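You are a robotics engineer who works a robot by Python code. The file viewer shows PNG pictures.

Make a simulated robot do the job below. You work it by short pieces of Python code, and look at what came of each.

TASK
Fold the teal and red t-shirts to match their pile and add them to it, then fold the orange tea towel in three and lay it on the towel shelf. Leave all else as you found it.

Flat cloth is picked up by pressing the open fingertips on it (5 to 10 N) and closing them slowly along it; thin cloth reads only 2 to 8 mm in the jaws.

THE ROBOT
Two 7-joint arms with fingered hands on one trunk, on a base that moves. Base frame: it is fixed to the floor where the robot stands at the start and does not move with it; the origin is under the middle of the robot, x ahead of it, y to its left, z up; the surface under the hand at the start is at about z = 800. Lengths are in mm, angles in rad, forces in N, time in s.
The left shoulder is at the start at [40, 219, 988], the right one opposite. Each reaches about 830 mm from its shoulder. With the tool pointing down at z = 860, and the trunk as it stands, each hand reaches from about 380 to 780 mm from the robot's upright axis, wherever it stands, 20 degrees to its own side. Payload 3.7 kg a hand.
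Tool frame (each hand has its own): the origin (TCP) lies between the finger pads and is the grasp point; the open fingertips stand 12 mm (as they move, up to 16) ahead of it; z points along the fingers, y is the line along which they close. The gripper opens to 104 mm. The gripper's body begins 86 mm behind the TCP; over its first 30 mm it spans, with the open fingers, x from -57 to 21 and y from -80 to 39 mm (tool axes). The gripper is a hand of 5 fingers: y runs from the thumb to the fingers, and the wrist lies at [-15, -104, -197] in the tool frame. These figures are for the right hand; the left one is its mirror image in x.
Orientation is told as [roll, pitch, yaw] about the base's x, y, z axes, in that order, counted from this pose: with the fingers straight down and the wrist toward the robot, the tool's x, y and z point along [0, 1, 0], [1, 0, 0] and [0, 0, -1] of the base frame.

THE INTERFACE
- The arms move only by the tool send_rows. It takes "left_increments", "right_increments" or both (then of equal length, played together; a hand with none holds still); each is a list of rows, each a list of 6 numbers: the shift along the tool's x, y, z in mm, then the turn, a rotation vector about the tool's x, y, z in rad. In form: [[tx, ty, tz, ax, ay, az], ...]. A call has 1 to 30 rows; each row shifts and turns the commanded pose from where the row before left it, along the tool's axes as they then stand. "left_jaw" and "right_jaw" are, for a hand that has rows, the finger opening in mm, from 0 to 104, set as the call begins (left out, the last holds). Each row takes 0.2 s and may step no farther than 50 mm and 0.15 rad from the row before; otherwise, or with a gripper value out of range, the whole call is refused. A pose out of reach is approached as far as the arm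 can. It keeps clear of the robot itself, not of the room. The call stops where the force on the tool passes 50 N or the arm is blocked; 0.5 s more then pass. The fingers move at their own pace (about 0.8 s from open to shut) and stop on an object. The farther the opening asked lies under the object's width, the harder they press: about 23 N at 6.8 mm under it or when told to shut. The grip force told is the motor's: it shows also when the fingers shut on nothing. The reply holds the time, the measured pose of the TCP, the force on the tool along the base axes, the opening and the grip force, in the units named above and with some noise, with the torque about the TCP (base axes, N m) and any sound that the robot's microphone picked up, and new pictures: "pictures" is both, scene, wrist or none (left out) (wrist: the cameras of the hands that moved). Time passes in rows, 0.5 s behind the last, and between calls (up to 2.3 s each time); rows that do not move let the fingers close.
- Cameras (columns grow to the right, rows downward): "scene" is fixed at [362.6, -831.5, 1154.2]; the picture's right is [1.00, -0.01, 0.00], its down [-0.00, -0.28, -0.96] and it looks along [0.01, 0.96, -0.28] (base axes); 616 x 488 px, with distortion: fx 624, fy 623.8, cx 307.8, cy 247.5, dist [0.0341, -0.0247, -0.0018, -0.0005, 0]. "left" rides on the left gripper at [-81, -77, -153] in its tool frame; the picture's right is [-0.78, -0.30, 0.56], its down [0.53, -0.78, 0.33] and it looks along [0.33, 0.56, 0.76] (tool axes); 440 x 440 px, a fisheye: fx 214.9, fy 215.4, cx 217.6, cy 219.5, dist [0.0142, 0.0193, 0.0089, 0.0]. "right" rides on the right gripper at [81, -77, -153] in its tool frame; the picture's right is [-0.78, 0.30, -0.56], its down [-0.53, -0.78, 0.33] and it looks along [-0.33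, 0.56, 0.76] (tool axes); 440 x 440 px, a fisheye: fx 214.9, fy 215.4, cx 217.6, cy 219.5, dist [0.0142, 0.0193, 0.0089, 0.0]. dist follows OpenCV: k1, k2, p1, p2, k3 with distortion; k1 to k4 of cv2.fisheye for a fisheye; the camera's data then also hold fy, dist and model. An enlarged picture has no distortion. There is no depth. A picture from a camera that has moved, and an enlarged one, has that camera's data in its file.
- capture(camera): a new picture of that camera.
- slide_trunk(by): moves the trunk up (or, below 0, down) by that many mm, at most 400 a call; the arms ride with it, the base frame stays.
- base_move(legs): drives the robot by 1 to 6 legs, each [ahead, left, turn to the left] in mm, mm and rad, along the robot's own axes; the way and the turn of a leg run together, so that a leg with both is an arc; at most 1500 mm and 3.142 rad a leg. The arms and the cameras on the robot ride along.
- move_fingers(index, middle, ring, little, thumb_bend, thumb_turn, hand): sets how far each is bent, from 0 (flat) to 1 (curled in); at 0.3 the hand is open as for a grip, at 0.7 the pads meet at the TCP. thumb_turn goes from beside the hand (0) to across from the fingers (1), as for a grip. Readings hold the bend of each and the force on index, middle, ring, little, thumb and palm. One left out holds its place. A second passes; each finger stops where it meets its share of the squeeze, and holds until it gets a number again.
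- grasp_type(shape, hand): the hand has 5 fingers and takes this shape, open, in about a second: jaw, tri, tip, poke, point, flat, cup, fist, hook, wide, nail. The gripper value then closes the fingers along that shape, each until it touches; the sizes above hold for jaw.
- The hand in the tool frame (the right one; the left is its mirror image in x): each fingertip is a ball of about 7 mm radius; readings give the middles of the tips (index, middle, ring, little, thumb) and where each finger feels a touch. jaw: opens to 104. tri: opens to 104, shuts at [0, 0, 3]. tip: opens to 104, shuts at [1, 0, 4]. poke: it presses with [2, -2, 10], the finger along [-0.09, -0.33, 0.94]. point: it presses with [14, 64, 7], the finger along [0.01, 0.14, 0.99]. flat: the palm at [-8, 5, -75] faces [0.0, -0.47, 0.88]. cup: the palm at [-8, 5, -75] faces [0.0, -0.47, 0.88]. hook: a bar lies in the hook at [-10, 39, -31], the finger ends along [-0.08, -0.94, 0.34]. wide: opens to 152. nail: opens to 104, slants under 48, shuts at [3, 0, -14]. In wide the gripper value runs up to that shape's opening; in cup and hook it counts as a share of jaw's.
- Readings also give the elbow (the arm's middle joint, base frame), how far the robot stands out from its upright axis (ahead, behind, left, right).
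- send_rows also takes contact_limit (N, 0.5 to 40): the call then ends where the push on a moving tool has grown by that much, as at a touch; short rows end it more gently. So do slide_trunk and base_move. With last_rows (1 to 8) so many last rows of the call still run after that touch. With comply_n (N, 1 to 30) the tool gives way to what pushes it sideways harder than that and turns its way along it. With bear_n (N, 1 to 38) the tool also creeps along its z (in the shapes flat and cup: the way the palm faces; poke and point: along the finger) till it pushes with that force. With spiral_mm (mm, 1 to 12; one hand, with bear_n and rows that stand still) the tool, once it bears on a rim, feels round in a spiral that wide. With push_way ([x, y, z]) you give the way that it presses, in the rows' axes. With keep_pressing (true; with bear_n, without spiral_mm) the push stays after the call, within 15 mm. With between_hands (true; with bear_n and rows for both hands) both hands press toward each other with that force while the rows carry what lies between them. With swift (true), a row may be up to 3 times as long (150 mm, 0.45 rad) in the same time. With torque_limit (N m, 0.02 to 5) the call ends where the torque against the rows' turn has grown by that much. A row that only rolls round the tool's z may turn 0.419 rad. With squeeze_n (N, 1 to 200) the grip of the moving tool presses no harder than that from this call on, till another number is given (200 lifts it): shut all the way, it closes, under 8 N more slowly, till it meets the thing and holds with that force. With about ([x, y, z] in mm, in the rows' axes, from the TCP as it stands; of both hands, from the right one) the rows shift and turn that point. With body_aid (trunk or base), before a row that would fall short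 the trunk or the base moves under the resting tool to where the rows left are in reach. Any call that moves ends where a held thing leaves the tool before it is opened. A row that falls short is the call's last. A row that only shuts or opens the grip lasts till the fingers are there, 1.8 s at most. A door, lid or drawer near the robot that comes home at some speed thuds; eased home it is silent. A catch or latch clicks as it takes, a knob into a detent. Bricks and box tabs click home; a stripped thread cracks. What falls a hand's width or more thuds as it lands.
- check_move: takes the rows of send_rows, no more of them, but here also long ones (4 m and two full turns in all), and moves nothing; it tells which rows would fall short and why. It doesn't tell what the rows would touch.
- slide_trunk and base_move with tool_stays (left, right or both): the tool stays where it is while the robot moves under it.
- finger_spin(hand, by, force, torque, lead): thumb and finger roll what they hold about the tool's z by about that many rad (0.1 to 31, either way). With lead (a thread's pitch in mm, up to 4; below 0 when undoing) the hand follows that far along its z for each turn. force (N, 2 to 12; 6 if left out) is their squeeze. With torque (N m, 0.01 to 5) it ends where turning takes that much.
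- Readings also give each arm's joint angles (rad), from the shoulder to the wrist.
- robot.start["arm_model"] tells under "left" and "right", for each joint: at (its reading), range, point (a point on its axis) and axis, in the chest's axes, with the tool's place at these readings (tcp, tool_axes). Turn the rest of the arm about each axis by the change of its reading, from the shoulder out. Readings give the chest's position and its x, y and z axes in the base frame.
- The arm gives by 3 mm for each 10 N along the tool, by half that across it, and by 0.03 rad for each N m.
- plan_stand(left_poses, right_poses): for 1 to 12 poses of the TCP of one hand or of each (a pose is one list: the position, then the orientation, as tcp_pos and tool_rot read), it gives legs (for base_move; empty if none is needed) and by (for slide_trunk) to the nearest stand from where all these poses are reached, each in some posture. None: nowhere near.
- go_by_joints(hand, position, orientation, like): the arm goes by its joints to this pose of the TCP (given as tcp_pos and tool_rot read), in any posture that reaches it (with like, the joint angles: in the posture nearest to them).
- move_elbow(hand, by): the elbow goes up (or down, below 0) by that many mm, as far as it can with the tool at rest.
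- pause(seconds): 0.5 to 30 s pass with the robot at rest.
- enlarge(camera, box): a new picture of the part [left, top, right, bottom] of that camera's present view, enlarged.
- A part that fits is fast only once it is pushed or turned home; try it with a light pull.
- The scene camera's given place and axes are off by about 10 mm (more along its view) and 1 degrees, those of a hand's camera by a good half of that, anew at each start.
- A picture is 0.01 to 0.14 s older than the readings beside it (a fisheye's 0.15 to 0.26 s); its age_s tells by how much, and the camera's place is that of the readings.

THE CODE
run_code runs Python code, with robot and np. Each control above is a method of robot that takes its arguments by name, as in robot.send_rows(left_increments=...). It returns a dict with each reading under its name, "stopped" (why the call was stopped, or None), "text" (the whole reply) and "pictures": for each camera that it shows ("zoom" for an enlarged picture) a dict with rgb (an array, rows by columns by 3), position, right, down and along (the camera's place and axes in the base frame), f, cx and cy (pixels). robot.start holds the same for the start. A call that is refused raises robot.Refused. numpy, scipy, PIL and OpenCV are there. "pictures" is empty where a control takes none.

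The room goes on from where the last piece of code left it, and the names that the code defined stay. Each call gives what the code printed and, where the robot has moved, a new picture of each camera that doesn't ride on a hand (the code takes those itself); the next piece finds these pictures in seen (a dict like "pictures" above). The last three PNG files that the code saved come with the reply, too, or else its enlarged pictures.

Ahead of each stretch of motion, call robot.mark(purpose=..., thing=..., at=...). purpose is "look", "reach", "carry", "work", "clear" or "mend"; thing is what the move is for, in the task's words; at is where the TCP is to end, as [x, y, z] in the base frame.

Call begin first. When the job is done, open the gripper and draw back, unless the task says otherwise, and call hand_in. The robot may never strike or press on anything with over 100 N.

Request:
begin()

```text
The code runs in /workdir/runs/start0.
time_s: 0.0
left_tcp_pos: [456.3, 157.3, 926.1]
left_tool_rot: [0.001, 0.002, -0.001]
left_contact_force: [0.2, 0.1, 0.8]
left_ft_torque: [0.02, 0.0, 0.0]
left_grip_width: 103.5
left_grip_force: 0.0
left_shape: jaw
left_bend: [0.3, 0.3, 0.3, 0.3, 0.3, 0.97]
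left_finger forces: [0.0, 0.0, 0.0, 0.1, 0.0, 0.0]
left_fingertips: [[-6.2, 57.4, 3.0], [11.1, 57.9, 4.8], [28.3, 60.2, 0.1], [42.8, 57.3, -19.1], [0.3, -58.6, 2.2]]
left_joint angles: [1.339, 0.635, -0.771, 2.086, 1.023, -2.011, 1.042]
left_elbow: [298.0, 396.7, 943.3]
right_tcp_pos: [487.6, -281.3, 1019.3]
right_tool_rot: [0.002, 0.001, 0.0]
right_contact_force: [0.1, 0.5, -1.1]
right_ft_torque: [0.02, -0.01, -0.01]
right_grip_width: 103.8
right_grip_force: 0.1
right_shape: jaw
right_bend: [0.3, 0.3, 0.3, 0.3, 0.3, 0.97]
right_finger forces: [0.0, 0.1, 0.0, 0.1, 0.0, 0.0]
right_fingertips: [[5.9, 57.7, 2.6], [-10.6, 58.6, 4.1], [-27.8, 58.8, 0.1], [-42.8, 56.4, -19.3], [-0.3, -59.5, 1.9]]
right_joint angles: [1.587, 0.88, -0.771, 1.768, -1.913, 1.908, -2.47]
right_elbow: [252.7, -455.4, 1008.3]
trunk travel left (down, up): [-225.0, 246.0]
robot x, y, heading: [-3.3, 2.2, -0.002]
stands out: [564.0, 428.0, 472.0, 534.0]
chest position: [1.7, 0.2, 987.8]
chest axes: [[1.0, 0.0, -0.0015], [0.0, 1.0, 0.0005], [0.0015, -0.0005, 1.0]]
at 0 s; pictures: scene
```

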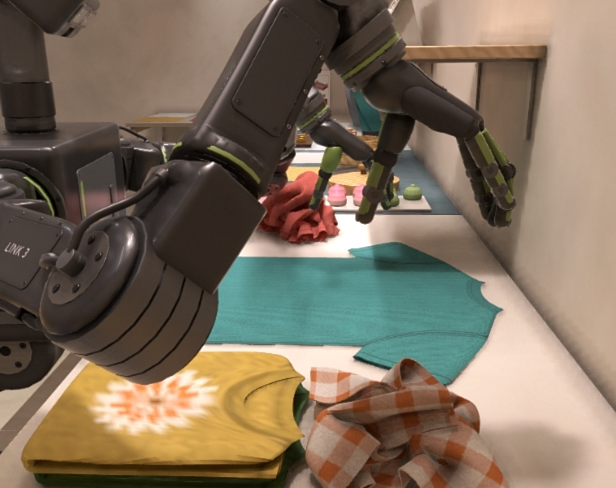

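```python
import numpy as np
from PIL import Image
print(robot.start.keys())
print(robot.start['arm_model'])
for c in ['scene','left','right']:
    r=robot.capture(camera=c)
    p=r['pictures'][c]
    print(c,{k:v for k,v in p.items() if k!='rgb'})
    im=Image.fromarray(p['rgb']); im=im.resize((im.width*2,im.height*2),Image.LANCZOS); im.save(f'{c}.png')
```

```text
dict_keys(['stopped', 'text', 'time_s', 'left_tcp_pos', 'left_tool_rot', 'left_contact_force', 'left_ft_torque', 'left_grip_width', 'left_grip_force', 'left_shape', 'left_bend', 'left_finger forces', 'left_fingertips', 'left_joint angles', 'left_elbow', 'right_tcp_pos', 'right_tool_rot', 'right_contact_force', 'right_ft_torque', 'right_grip_width', 'right_grip_force', 'right_shape', 'right_bend', 'right_finger forces', 'right_fingertips', 'right_joint angles', 'right_elbow', 'trunk travel left (down, up)', 'robot x, y, heading', 'stands out', 'chest position', 'chest axes', 'pictures', 'arm_model'])
{'left': {'at': [1.33832, 0.63495, -0.77178, 2.08567, 1.02311, -2.01114, 1.04126], 'range': [[-1.15192, 2.96706], [-0.40143, 2.56563], [-2.56563, 2.56563], [0.03491, 2.51327], [-2.86234, 2.86234], [-2.00713, 2.00713], [-3.00197, 3.00197]], 'point': [[38.5, 151.1, 0.6], [38.5, 219.6, 0.5], [113.1, 276.1, -17.0], [298.4, 396.5, -46.0], [327.7, 328.2, 14.5], [349.1, 172.8, 137.1], [382.3, 172.8, 93.3]], 'axis': [[0.0, -1.0, 0.0005], [0.229, 0.0005, 0.9734], [-0.7837, -0.593, 0.1846], [0.2541, -0.5774, -0.7759], [-0.1073, 0.7804, -0.616], [-0.6882, -0.5054, -0.5205], [-0.6033, 0.0003, 0.7975]], 'slides': [False, False, False, False, False, False, False], 'tcp': [453.9, 157.7, -59.9], 'tool_axes': [[-0.0001, 1.0, -0.0004], [1.0, 0.0001, 0.0019], [0.0019, -0.0004, -1.0]]}, 'right': {'at': [1.5872, 0.87877, -0.77231, 1.76854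, -1.91358, 1.90834, -2.46929], 'range': [[-1.15192, 2.96706], [-0.40143, 2.56563], [-2.56563, 2.56563], [0.03491, 2.51327], [-2.86234, 2.86234], [-2.00713, 2.00713], [-3.00197, 3.00197]], 'point': [[38.5, -150.1, 0.7], [38.5, -218.6, 0.8], [99.2, -291.9, 1.9], [251.3, -454.0, 19.0], [302.3, -412.2, 88.5], [379.8, -295.1, 229.7], [413.0, -295.2, 185.9]], 'axis': [[0.0, -1.0, 0.0005], [0.0179, -0.0005, -0.9998], [0.6379, -0.77, 0.0118], [-0.564, -0.4567, 0.688], [0.3888, 0.5881, 0.7092], [-0.4966, 0.7821, -0.3763], [0.6034, -0.0006, -0.7974]], 'slides': [False, False, False, False, False, False, False], 'tcp': [484.6, -280.3, 32.7], 'tool_axes': [[0.0, 1.0, -0.0007], [1.0, 0.0, 0.002], [0.002, -0.0007, -1.0]]}}
scene {'position': array([ 362.6, -831.5, 1154.2]), 'right': array([ 0.9999, -0.0134,  0.    ]), 'down': array([-0.0037, -0.2775, -0.9607]), 'along': array([ 0.0129,  0.9606, -0.2775]), 'f': 624.0, 'cx': 307.8, 'cy': 247.5, 'fy': 623.8, 'dist': array([ 0.0341, -0.0247, -0.0018, -0.0005,  0.    ]), 'model': 'radial', 'age_s': 0.11}
left {'position': array([ 380.4,   74.9, 1079.1]), 'right': array([-0.2966, -0.7764, -0.5561]), 'down': array([-0.7771,  0.5346, -0.3321]), 'along': array([ 0.5552,  0.3336, -0.762 ]), 'f': 214.9, 'cx': 217.6, 'cy': 219.5, 'fy': 215.4, 'dist': array([0.0142, 0.0193, 0.0089, 0.    ]), 'model': 'fisheye', 'age_s': 0.197}
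right {'position': array([ 411.2, -200.2, 1168.8]), 'right': array([ 0.297 , -0.7768,  0.5553]), 'down': array([-0.7769, -0.5347, -0.3325]), 'along': array([ 0.5553, -0.3327, -0.7622]), 'f': 214.9, 'cx': 217.6, 'cy': 219.5, 'fy': 215.4, 'dist': array([0.0142, 0.0193, 0.0089, 0.    ]), 'model': 'fisheye', 'age_s': 0.223}
at 0 s; pictures: scene.png, left.png, right.png
```

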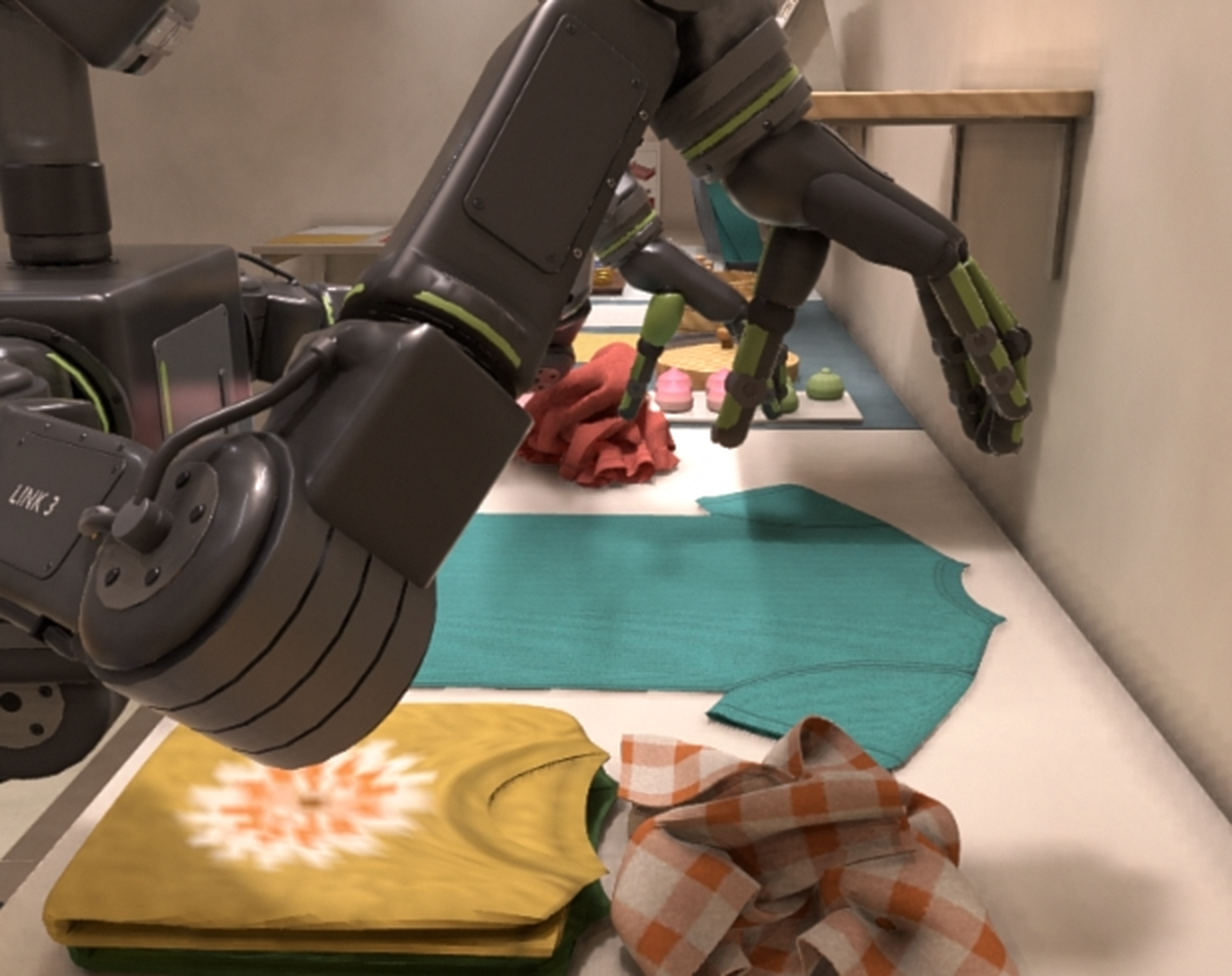

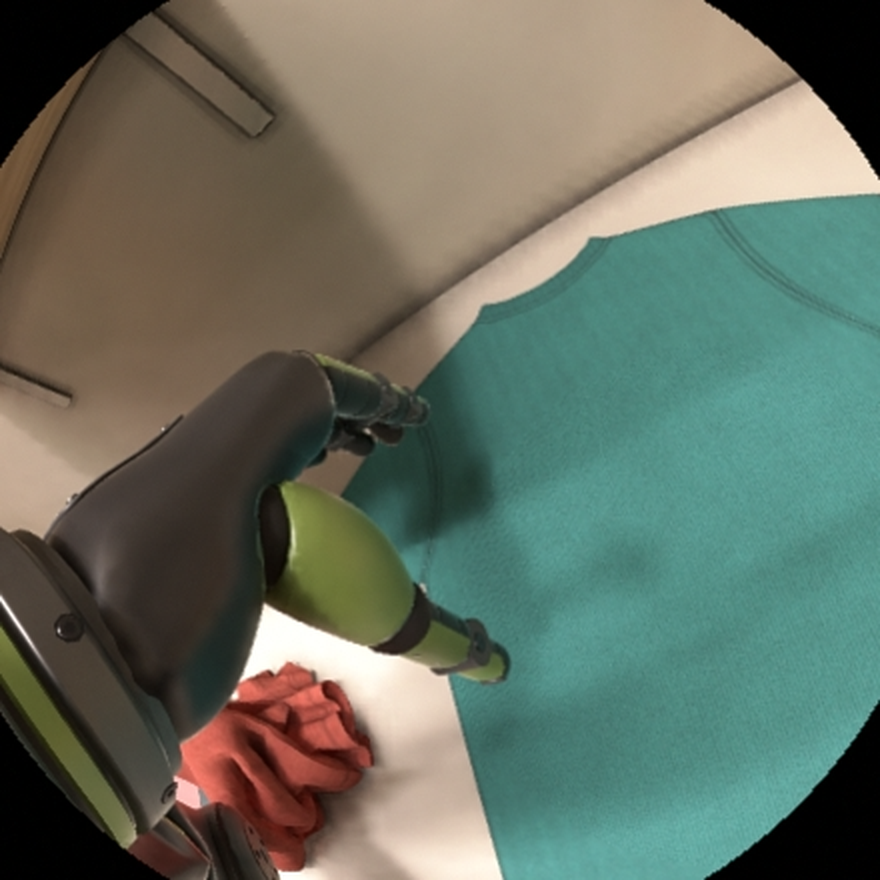

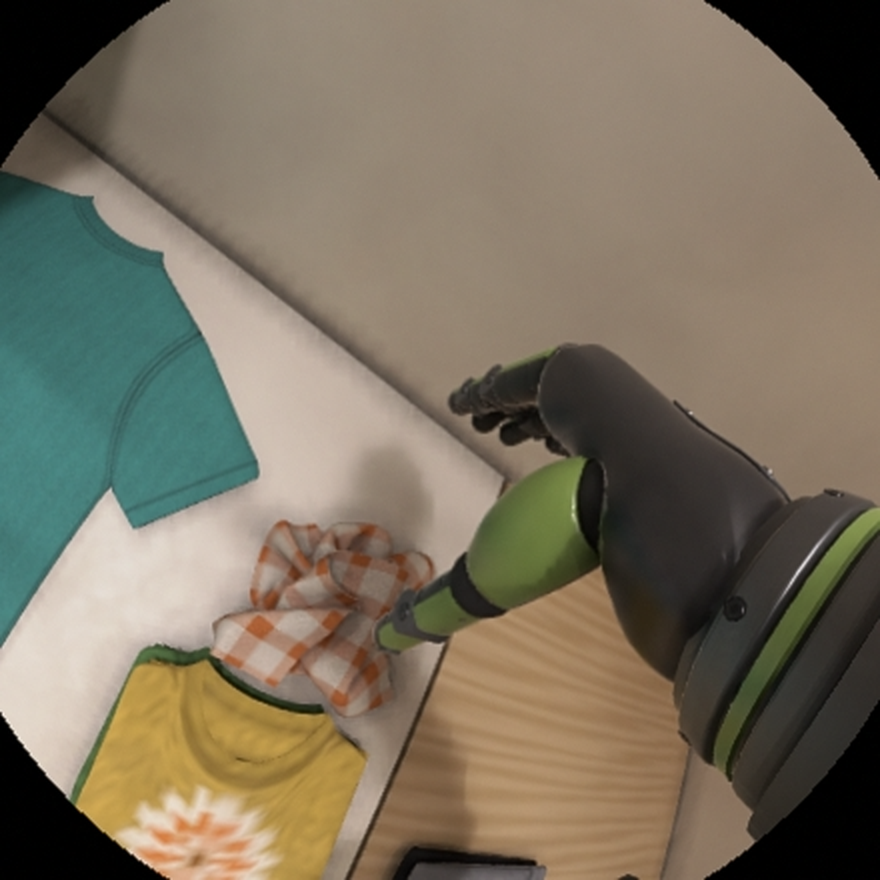

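```python
import cv2
from scipy.spatial.transform import Rotation as Rot
from PIL import ImageDraw
def proj(p,P):
    P=np.asarray(P,float); sh=P.shape[:-1]; P=P.reshape(-1,3)-np.array(p['position'])
    x=P@np.array(p['right']); y=P@np.array(p['down']); z=P@np.array(p['along'])
    d=p.get('dist',None); fy=p.get('fy',p['f'])
    if p.get('model')=='fisheye':
        r=np.hypot(x,y); th=np.arctan2(r,z)
        thd=th*(1+d[0]*th**2+d[1]*th**4+d[2]*th**6+d[3]*th**8)
        u=p['f']*thd*x/(r+1e-9)+p['cx']; v=fy*thd*y/(r+1e-9)+p['cy']
        bad=th>1.25
    else:
        a=x/z;b=y/z;r2=a*a+b*b
        if d is None: d=np.zeros(5)
        k=1+d[0]*r2+d[1]*r2**2+d[4]*r2**3
        u=p['f']*(a*k+2*d[2]*a*b+d[3]*(r2+2*a*a))+p['cx']; v=fy*(b*k+d[2]*(r2+2*b*b)+2*d[3]*a*b)+p['cy']
        bad=(z<1)|(r2>1)
    u[bad]=-1e3;v[bad]=-1e3
    return np.stack([u,v],-1).reshape(sh+(2,))
def ray(p,u,v):
    K=np.array([[p['f'],0,p['cx']],[0,p.get('fy',p['f']),p['cy']],[0,0,1.]])
    pt=np.array([[[u,v]]],float)
    if p.get('model')=='fisheye': a,b=cv2.fisheye.undistortPoints(pt,K,np.array(p['dist']))[0,0]
    else:
        d=p.get('dist',None)
        a,b=cv2.undistortPoints(pt,K,np.zeros(5) if d is None else np.array(d))[0,0]
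    w=a*np.array(p['right'])+b*np.array(p['down'])+np.array(p['along'])
    return w/np.linalg.norm(w)
def bp(p,u,v,z=800):
    w=ray(p,u,v); o=np.array(p['position']); return o+w*(z-o[2])/w[2]
def tri(obs):
    A=np.zeros((3,3));b=np.zeros(3)
    for p,u,v in obs:
        w=ray(p,u,v);M=np.eye(3)-np.outer(w,w);A+=M;b+=M@np.array(p['position'])
    X=np.linalg.solve(A,b)
    return X,[np.round(proj(p,X)-[u,v],1) for p,u,v in obs]
def ortho(p,name=None,z=800,xr=(50,800),yr=(-650,750),s=1.0,grid=True,marks=()):
    # up = +x, left = +y
    xs=np.arange(xr[1],xr[0],-1/s); ys=np.arange(yr[1],yr[0],-1/s)
    Y,X=np.meshgrid(ys,xs); uv=proj(p,np.stack([X,Y,np.full_like(X,z)],-1)).astype(np.float32)
    im=cv2.remap(p['rgb'],uv[...,0],uv[...,1],cv2.INTER_CUBIC)
    I=Image.fromarray(im); D=ImageDraw.Draw(I,'RGBA')
    if grid:
        for x in range(int(np.ceil(xr[0]/50))*50,int(xr[1]),50):
            D.line([(0,(xr[1]-x)*s),(I.width,(xr[1]-x)*s)],fill=(0,0,255,70 if x%100==0 else 25)); D.text((2,(xr[1]-x)*s),str(x),fill=(255,255,0,255))
        for y in range(int(np.ceil(yr[0]/50))*50,int(yr[1]),50):
            D.line([((yr[1]-y)*s,0),((yr[1]-y)*s,I.height)],fill=(0,0,255,70 if y%100==0 else 25)); D.text(((yr[1]-y)*s,2),str(y),fill=(255,255,0,255))
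    for m in marks:
        a,b=(yr[1]-m[1])*s,(xr[1]-m[0])*s; D.ellipse([a-3,b-3,a+3,b+3],outline=(255,0,255,255))
    if name: I.save(name)
    return I
def cap(c): return robot.capture(camera=c)['pictures'][c]
def big(p,name,k=2):
    im=Image.fromarray(p['rgb']); im.resize((im.width*k,im.height*k),Image.LANCZOS).save(name)
S0,L0,R0=cap('scene'),cap('left'),cap('right')
ortho(S0,'os.png');ortho(L0,'ol.png');ortho(R0,'or.png')
```

```text
at 0 s; pictures: os.png, ol.png, or.png
```

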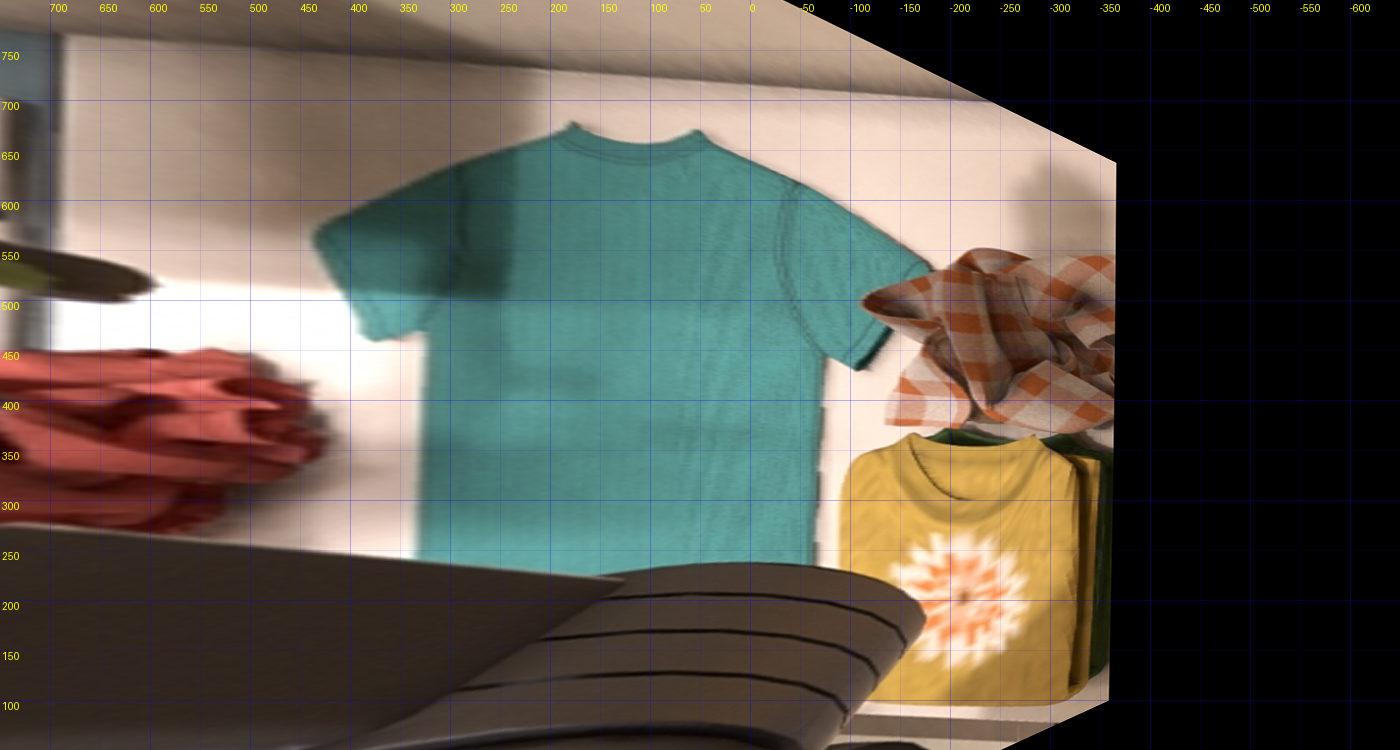

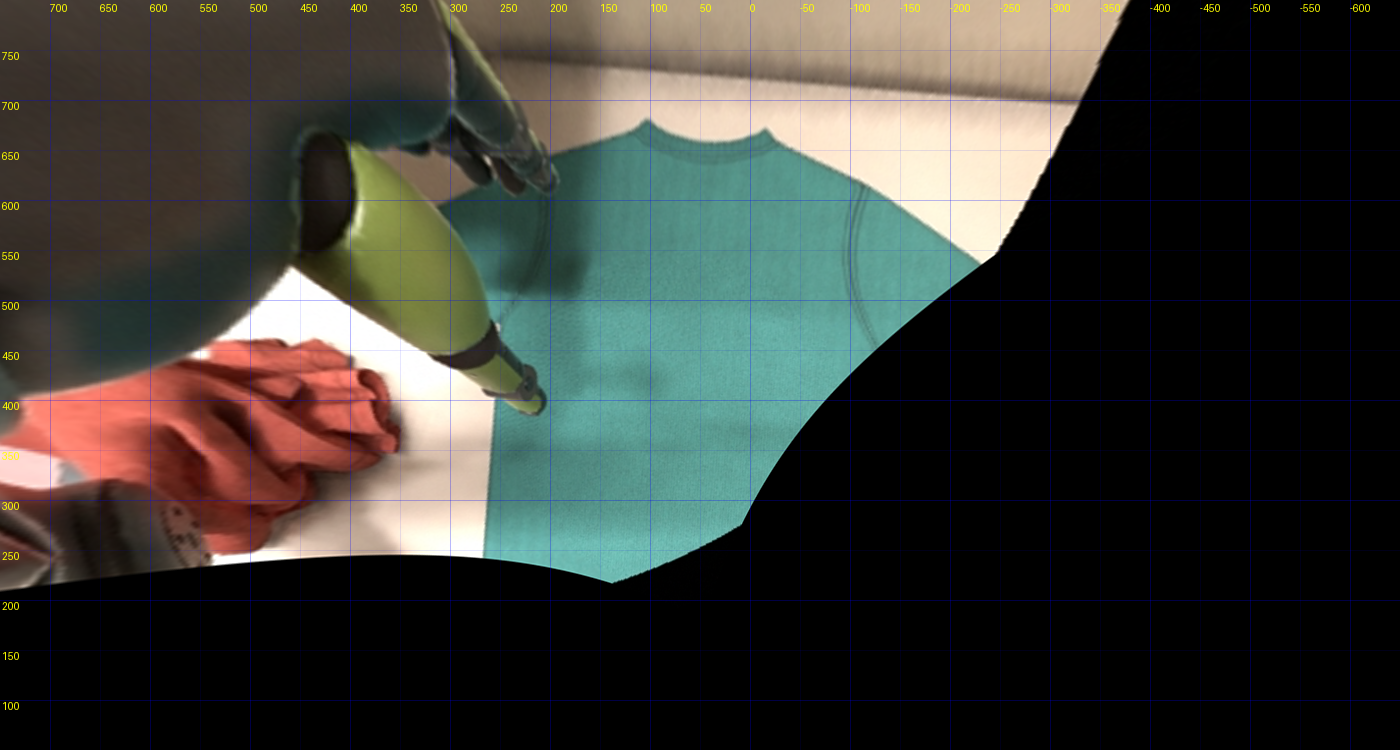

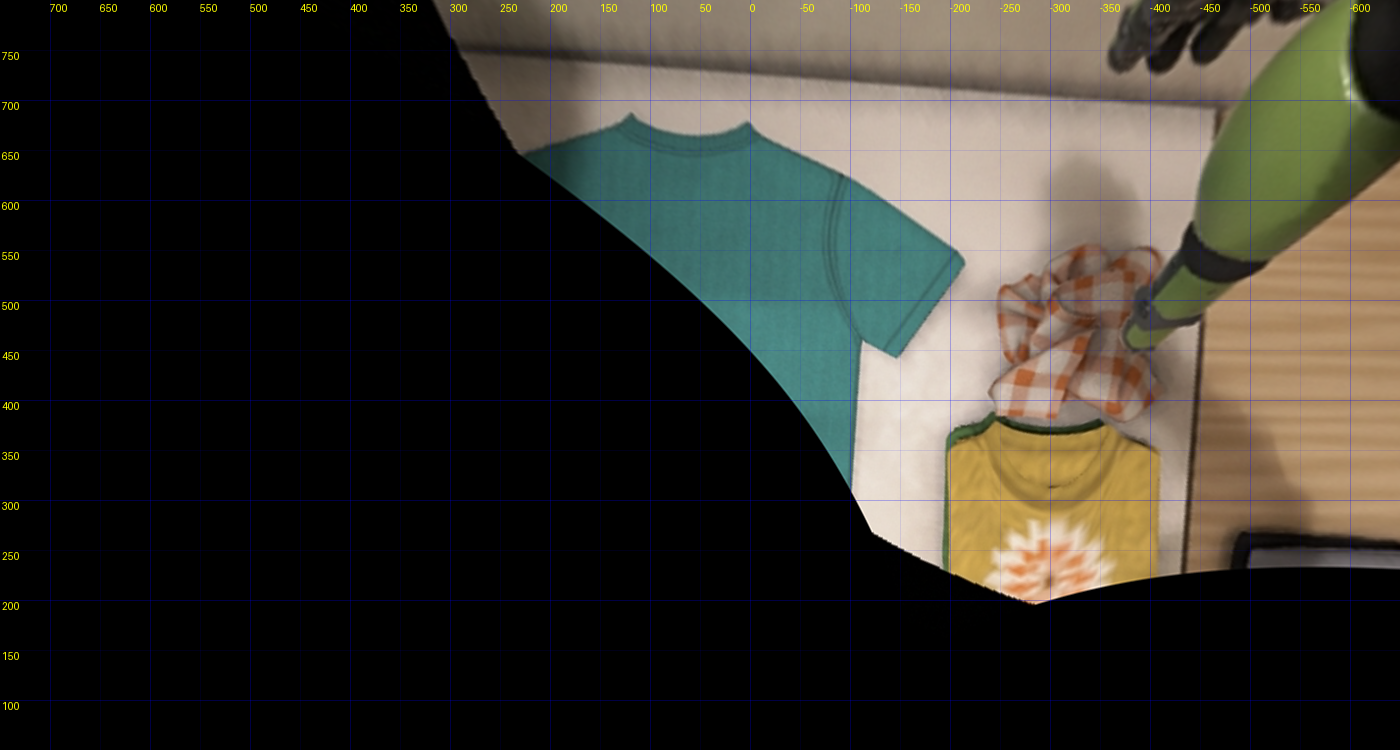

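```python
for nm,(s,l,r) in {'colL':((968.5/2,564/2),(485/2,305/2),(93/2,197/2)),'colR':((1004/2,619/2),(590/2,237/2),(163/2,253/2))}.items():
    print(nm,tri([(L0,*l),(R0,*r)]),tri([(S0,*s),(L0,*l),(R0,*r)]))
for i,b in enumerate([(0,340,320,488),(240,0,616,260),(280,340,530,488)]):
    z=robot.enlarge(camera='scene',box=list(b))['pictures']['zoom']; Image.fromarray(z['rgb']).save(f'z{i}.png'); print(z['rgb'].shape)
```

```text
colL (array([671.30568113, 101.60619144, 812.70106702]), [array([-2.1, -1.6]), array([-0.6,  2.2])]) (array([657.8458613 ,  96.71760183, 826.03067082]), [array([2.8, 1.3]), array([-0.7, -3.2]), array([-4.1,  1.6])])
colR (array([661.78735071, -10.41158904, 814.80874845]), [array([-2.1, -1.7]), array([-0.7,  2.2])]) (array([652.32800072, -10.64336679, 823.60745179]), [array([3. , 0.7]), array([-0.6, -2.6]), array([-3.5,  2. ])])
(488, 616, 3)
(488, 616, 3)
(488, 616, 3)
at 0 s; pictures: z0.png, z1.png, z2.png
```

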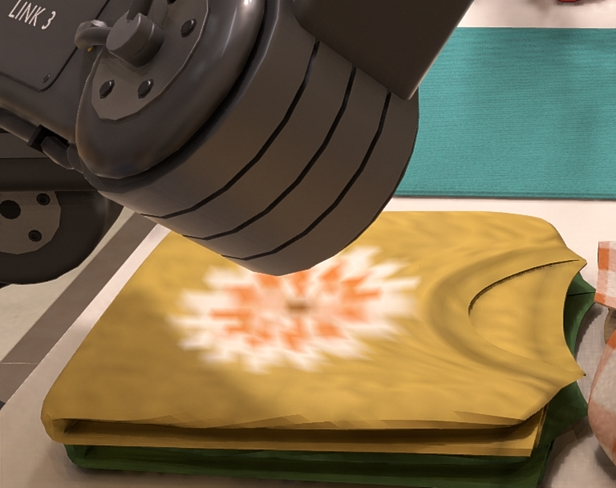

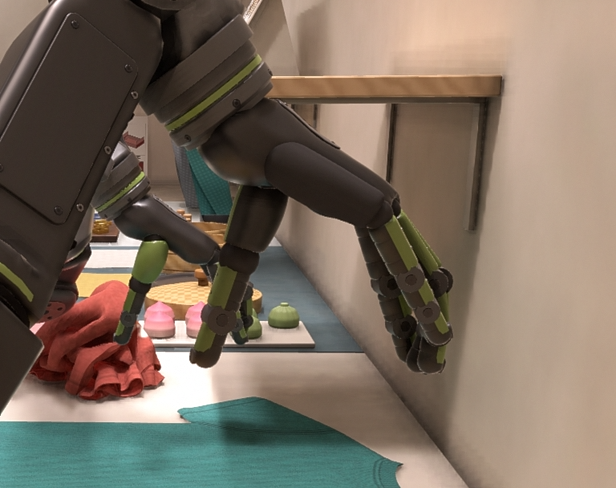

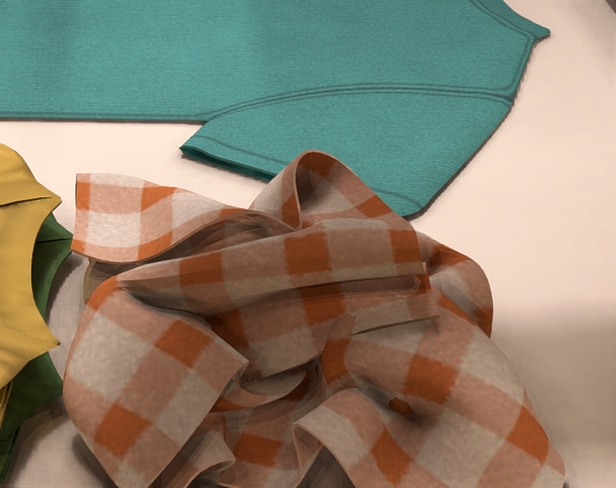

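```python
R0m=np.array([[0,1,0],[1,0,0],[0,0,-1.]]).T
def rpy2R(r): return Rot.from_euler('xyz',r).as_matrix()@R0m
def R2rpy(R): return Rot.from_matrix(R@R0m.T).as_euler('xyz')
st=robot.start
def tips(st,h):
    return np.array(st[h+'_tcp_pos'])+np.array(st[h+'_fingertips'])@rpy2R(st[h+'_tool_rot']).T
def zoom(c,box):
    return robot.enlarge(camera=c,box=list(box))['pictures']['zoom']
def over(p,pts,name,k=2,rad=7):
    I=Image.fromarray(p['rgb']); I=I.resize((I.width*k,I.height*k),Image.LANCZOS); D=ImageDraw.Draw(I)
    for P in pts:
        u,v=proj(p,P); r=rad*p['f']/np.linalg.norm(np.array(P)-p['position'])*k
        u=(u+.5)*k; v=(v+.5)*k
        D.ellipse([u-r,v-r,u+r,v+r],outline=(255,0,255))
    I.save(name)
allt=np.vstack([tips(st,'left'),tips(st,'right')])
Z1=zoom('scene',(290,100,530,260)); over(Z1,allt,'a.png')
Z2=zoom('left',(140,160,300,360)); over(Z2,allt,'b.png')
Z3=zoom('right',(150,160,310,360)); over(Z3,allt,'c.png')
print({k:v for k,v in Z2.items() if k!='rgb'},Z2['rgb'].shape)
```

```text
{'position': array([ 380.4,   74.9, 1079.1]), 'right': array([-0.2966, -0.7764, -0.5561]), 'down': array([-0.7771,  0.5346, -0.3321]), 'along': array([ 0.5552,  0.3336, -0.762 ]), 'f': 402.7, 'cx': 213.8, 'cy': 119.5, 'age_s': 0.197} (440, 440, 3)
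at 0 s; pictures: a.png, b.png, c.png
```

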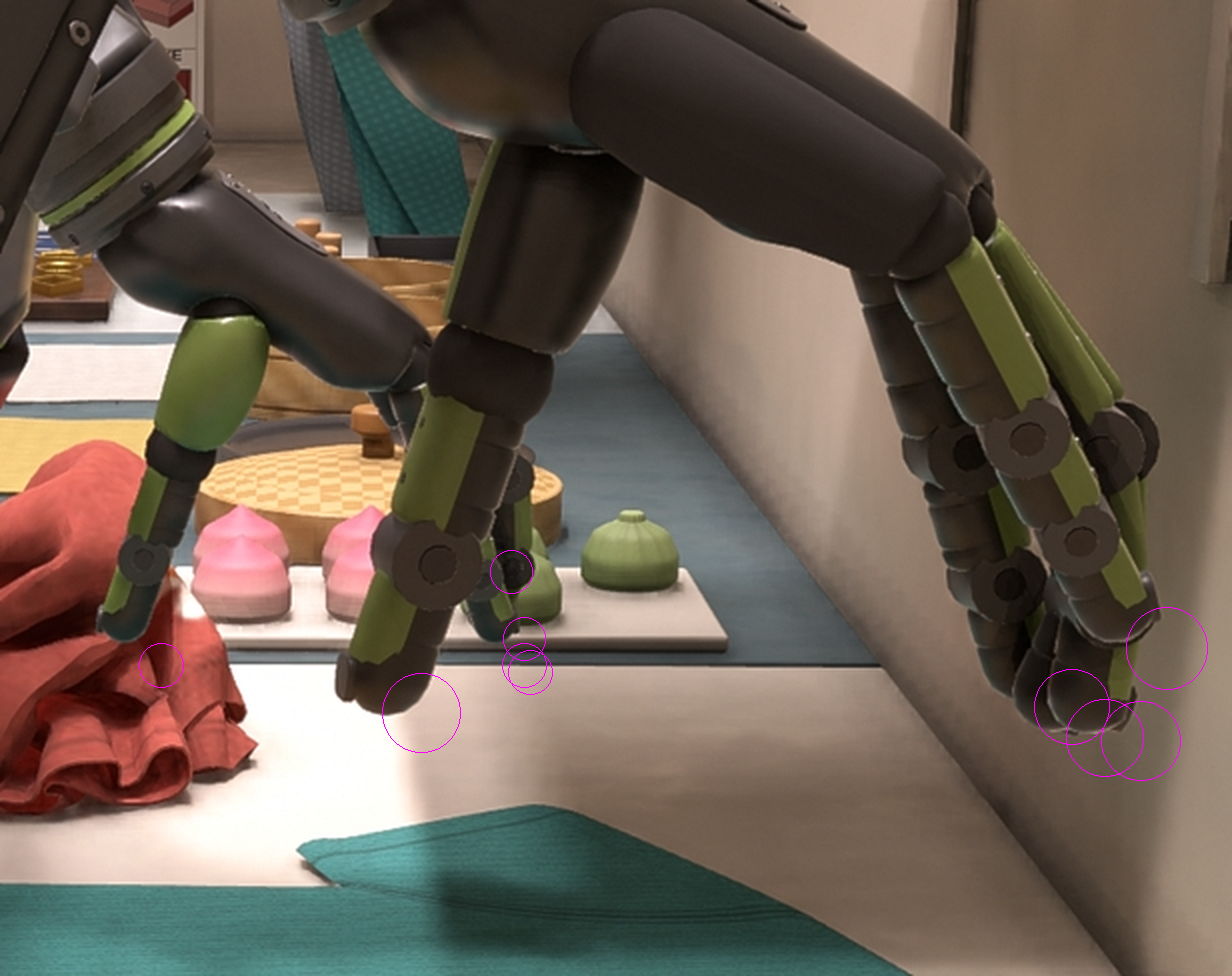

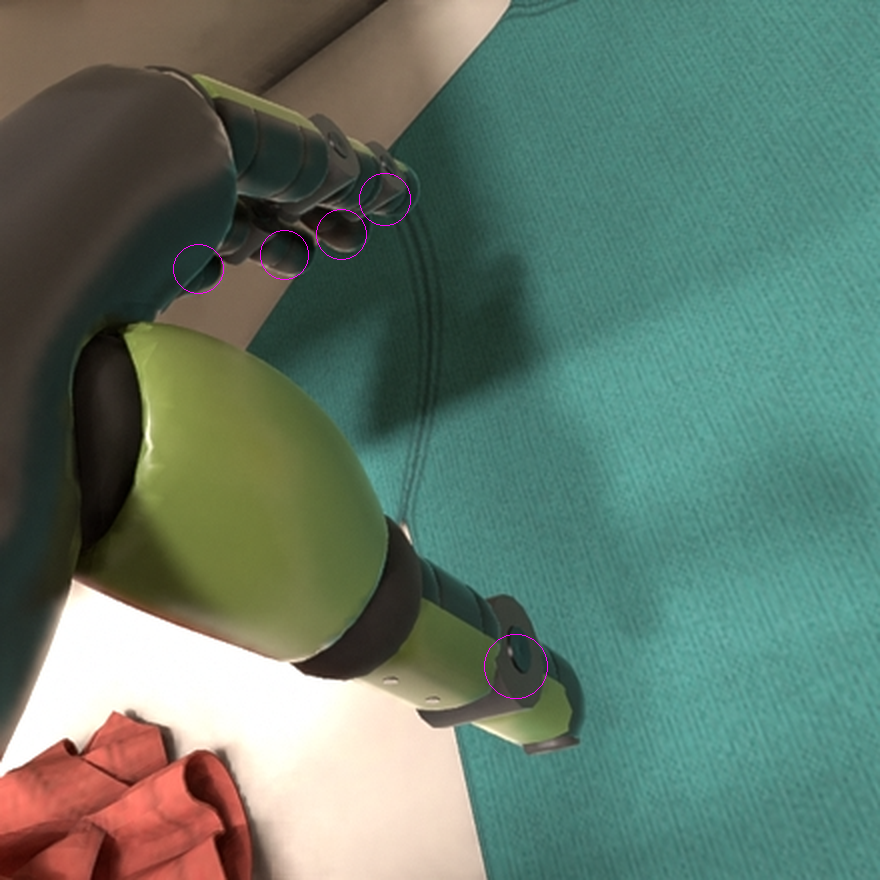

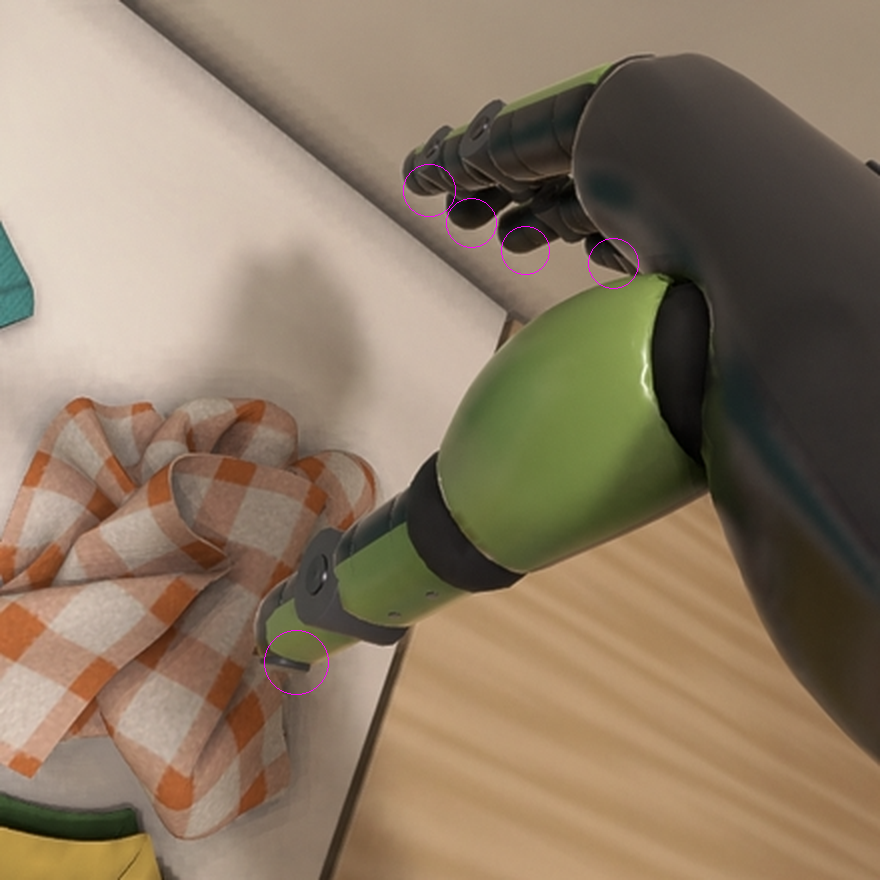

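```python
ZS=zoom('scene',(330,225,520,375)); big(ZS,'a.png')
ZL=zoom('left',(220,60,400,240)); big(ZL,'b.png')
ZR=zoom('right',(10,80,200,280)); big(ZR,'c.png')
```

```text
at 0 s; pictures: a.png, b.png, c.png
```

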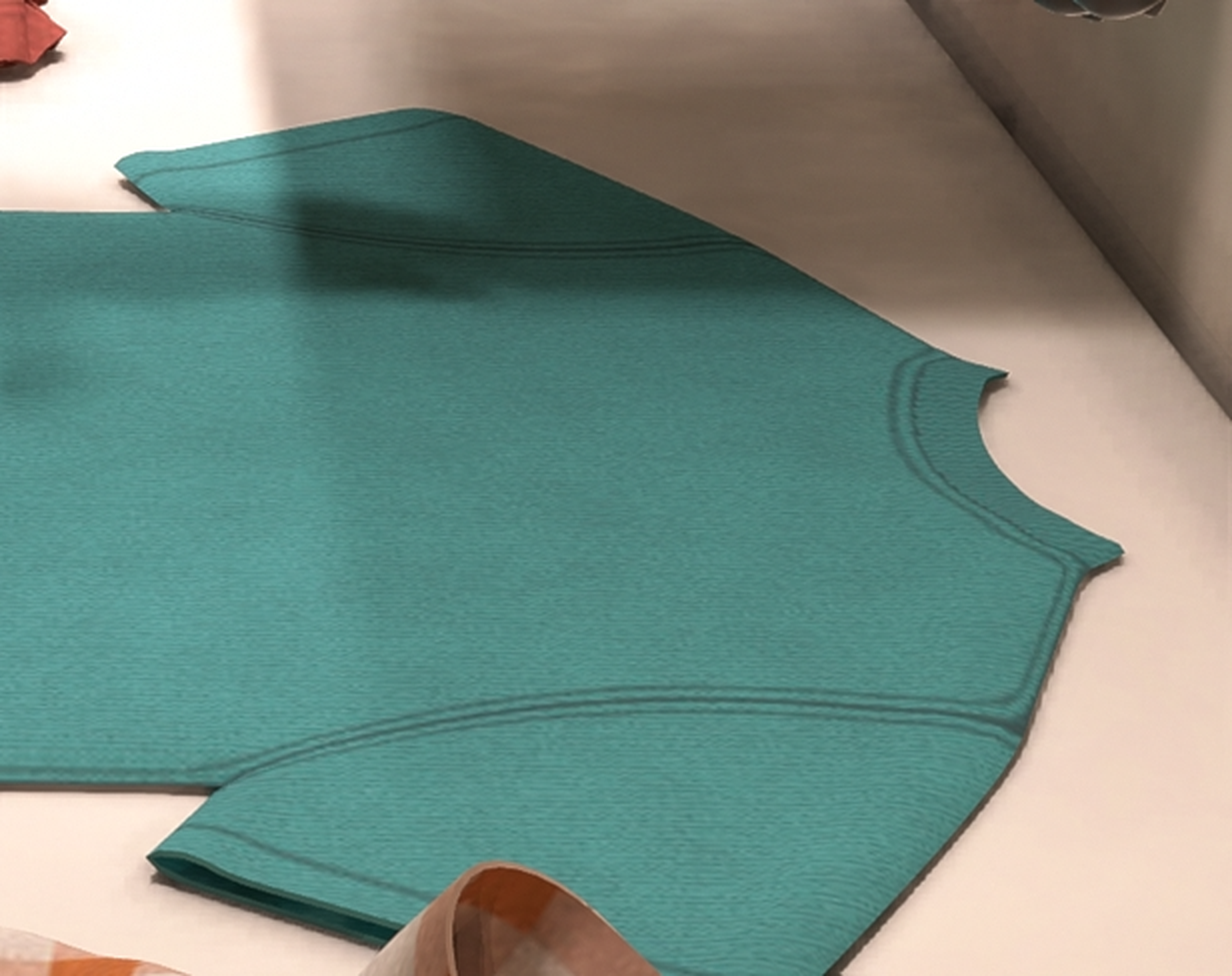

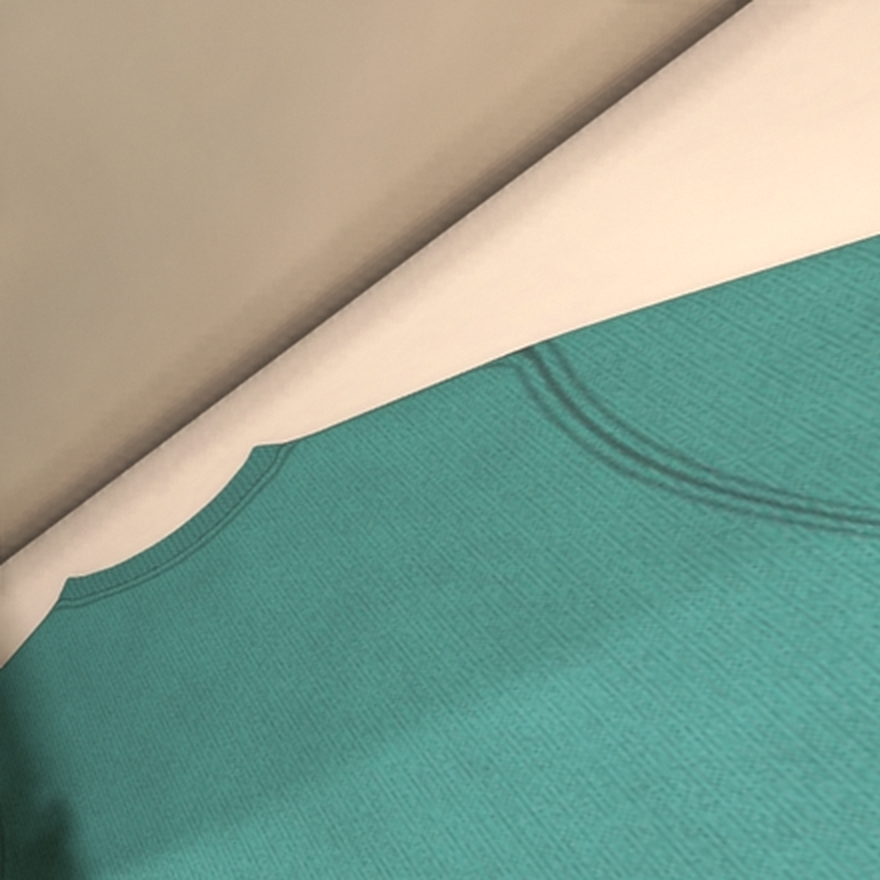

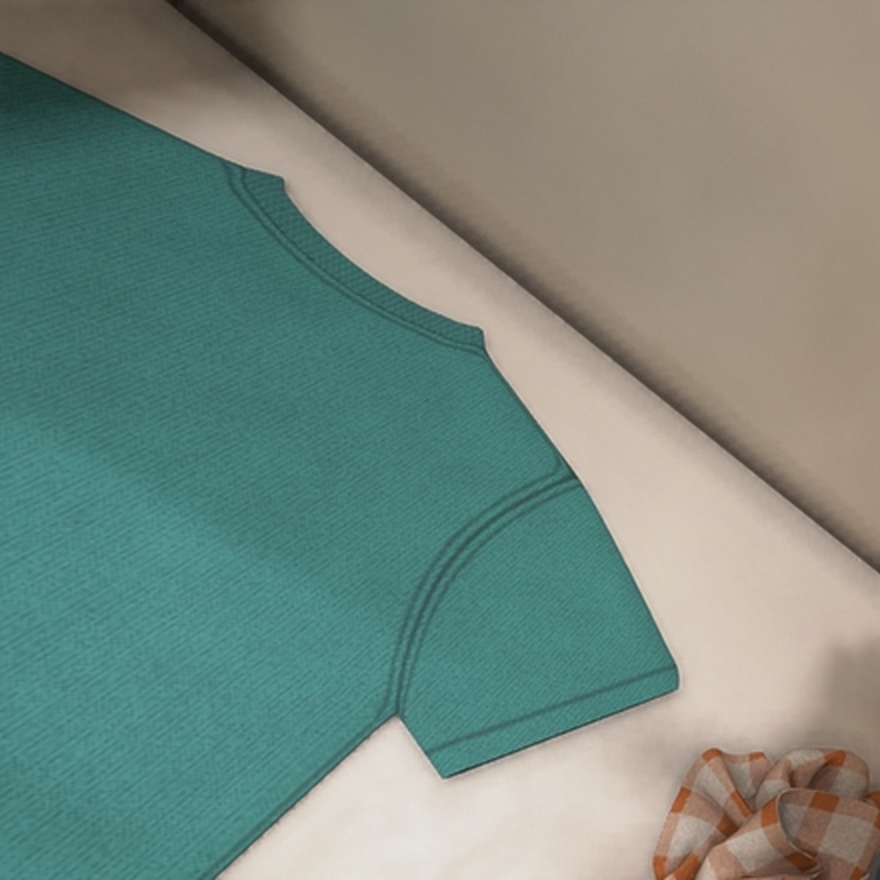

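```python
ZS2=zoom('scene',(130,330,330,488)); big(ZS2,'a.png')
ZR2=zoom('right',(40,290,200,440)); big(ZR2,'b.png')
ZS3=zoom('scene',(370,0,570,158)); big(ZS3,'c.png')
```

```text
at 0 s; pictures: a.png, b.png, c.png
```

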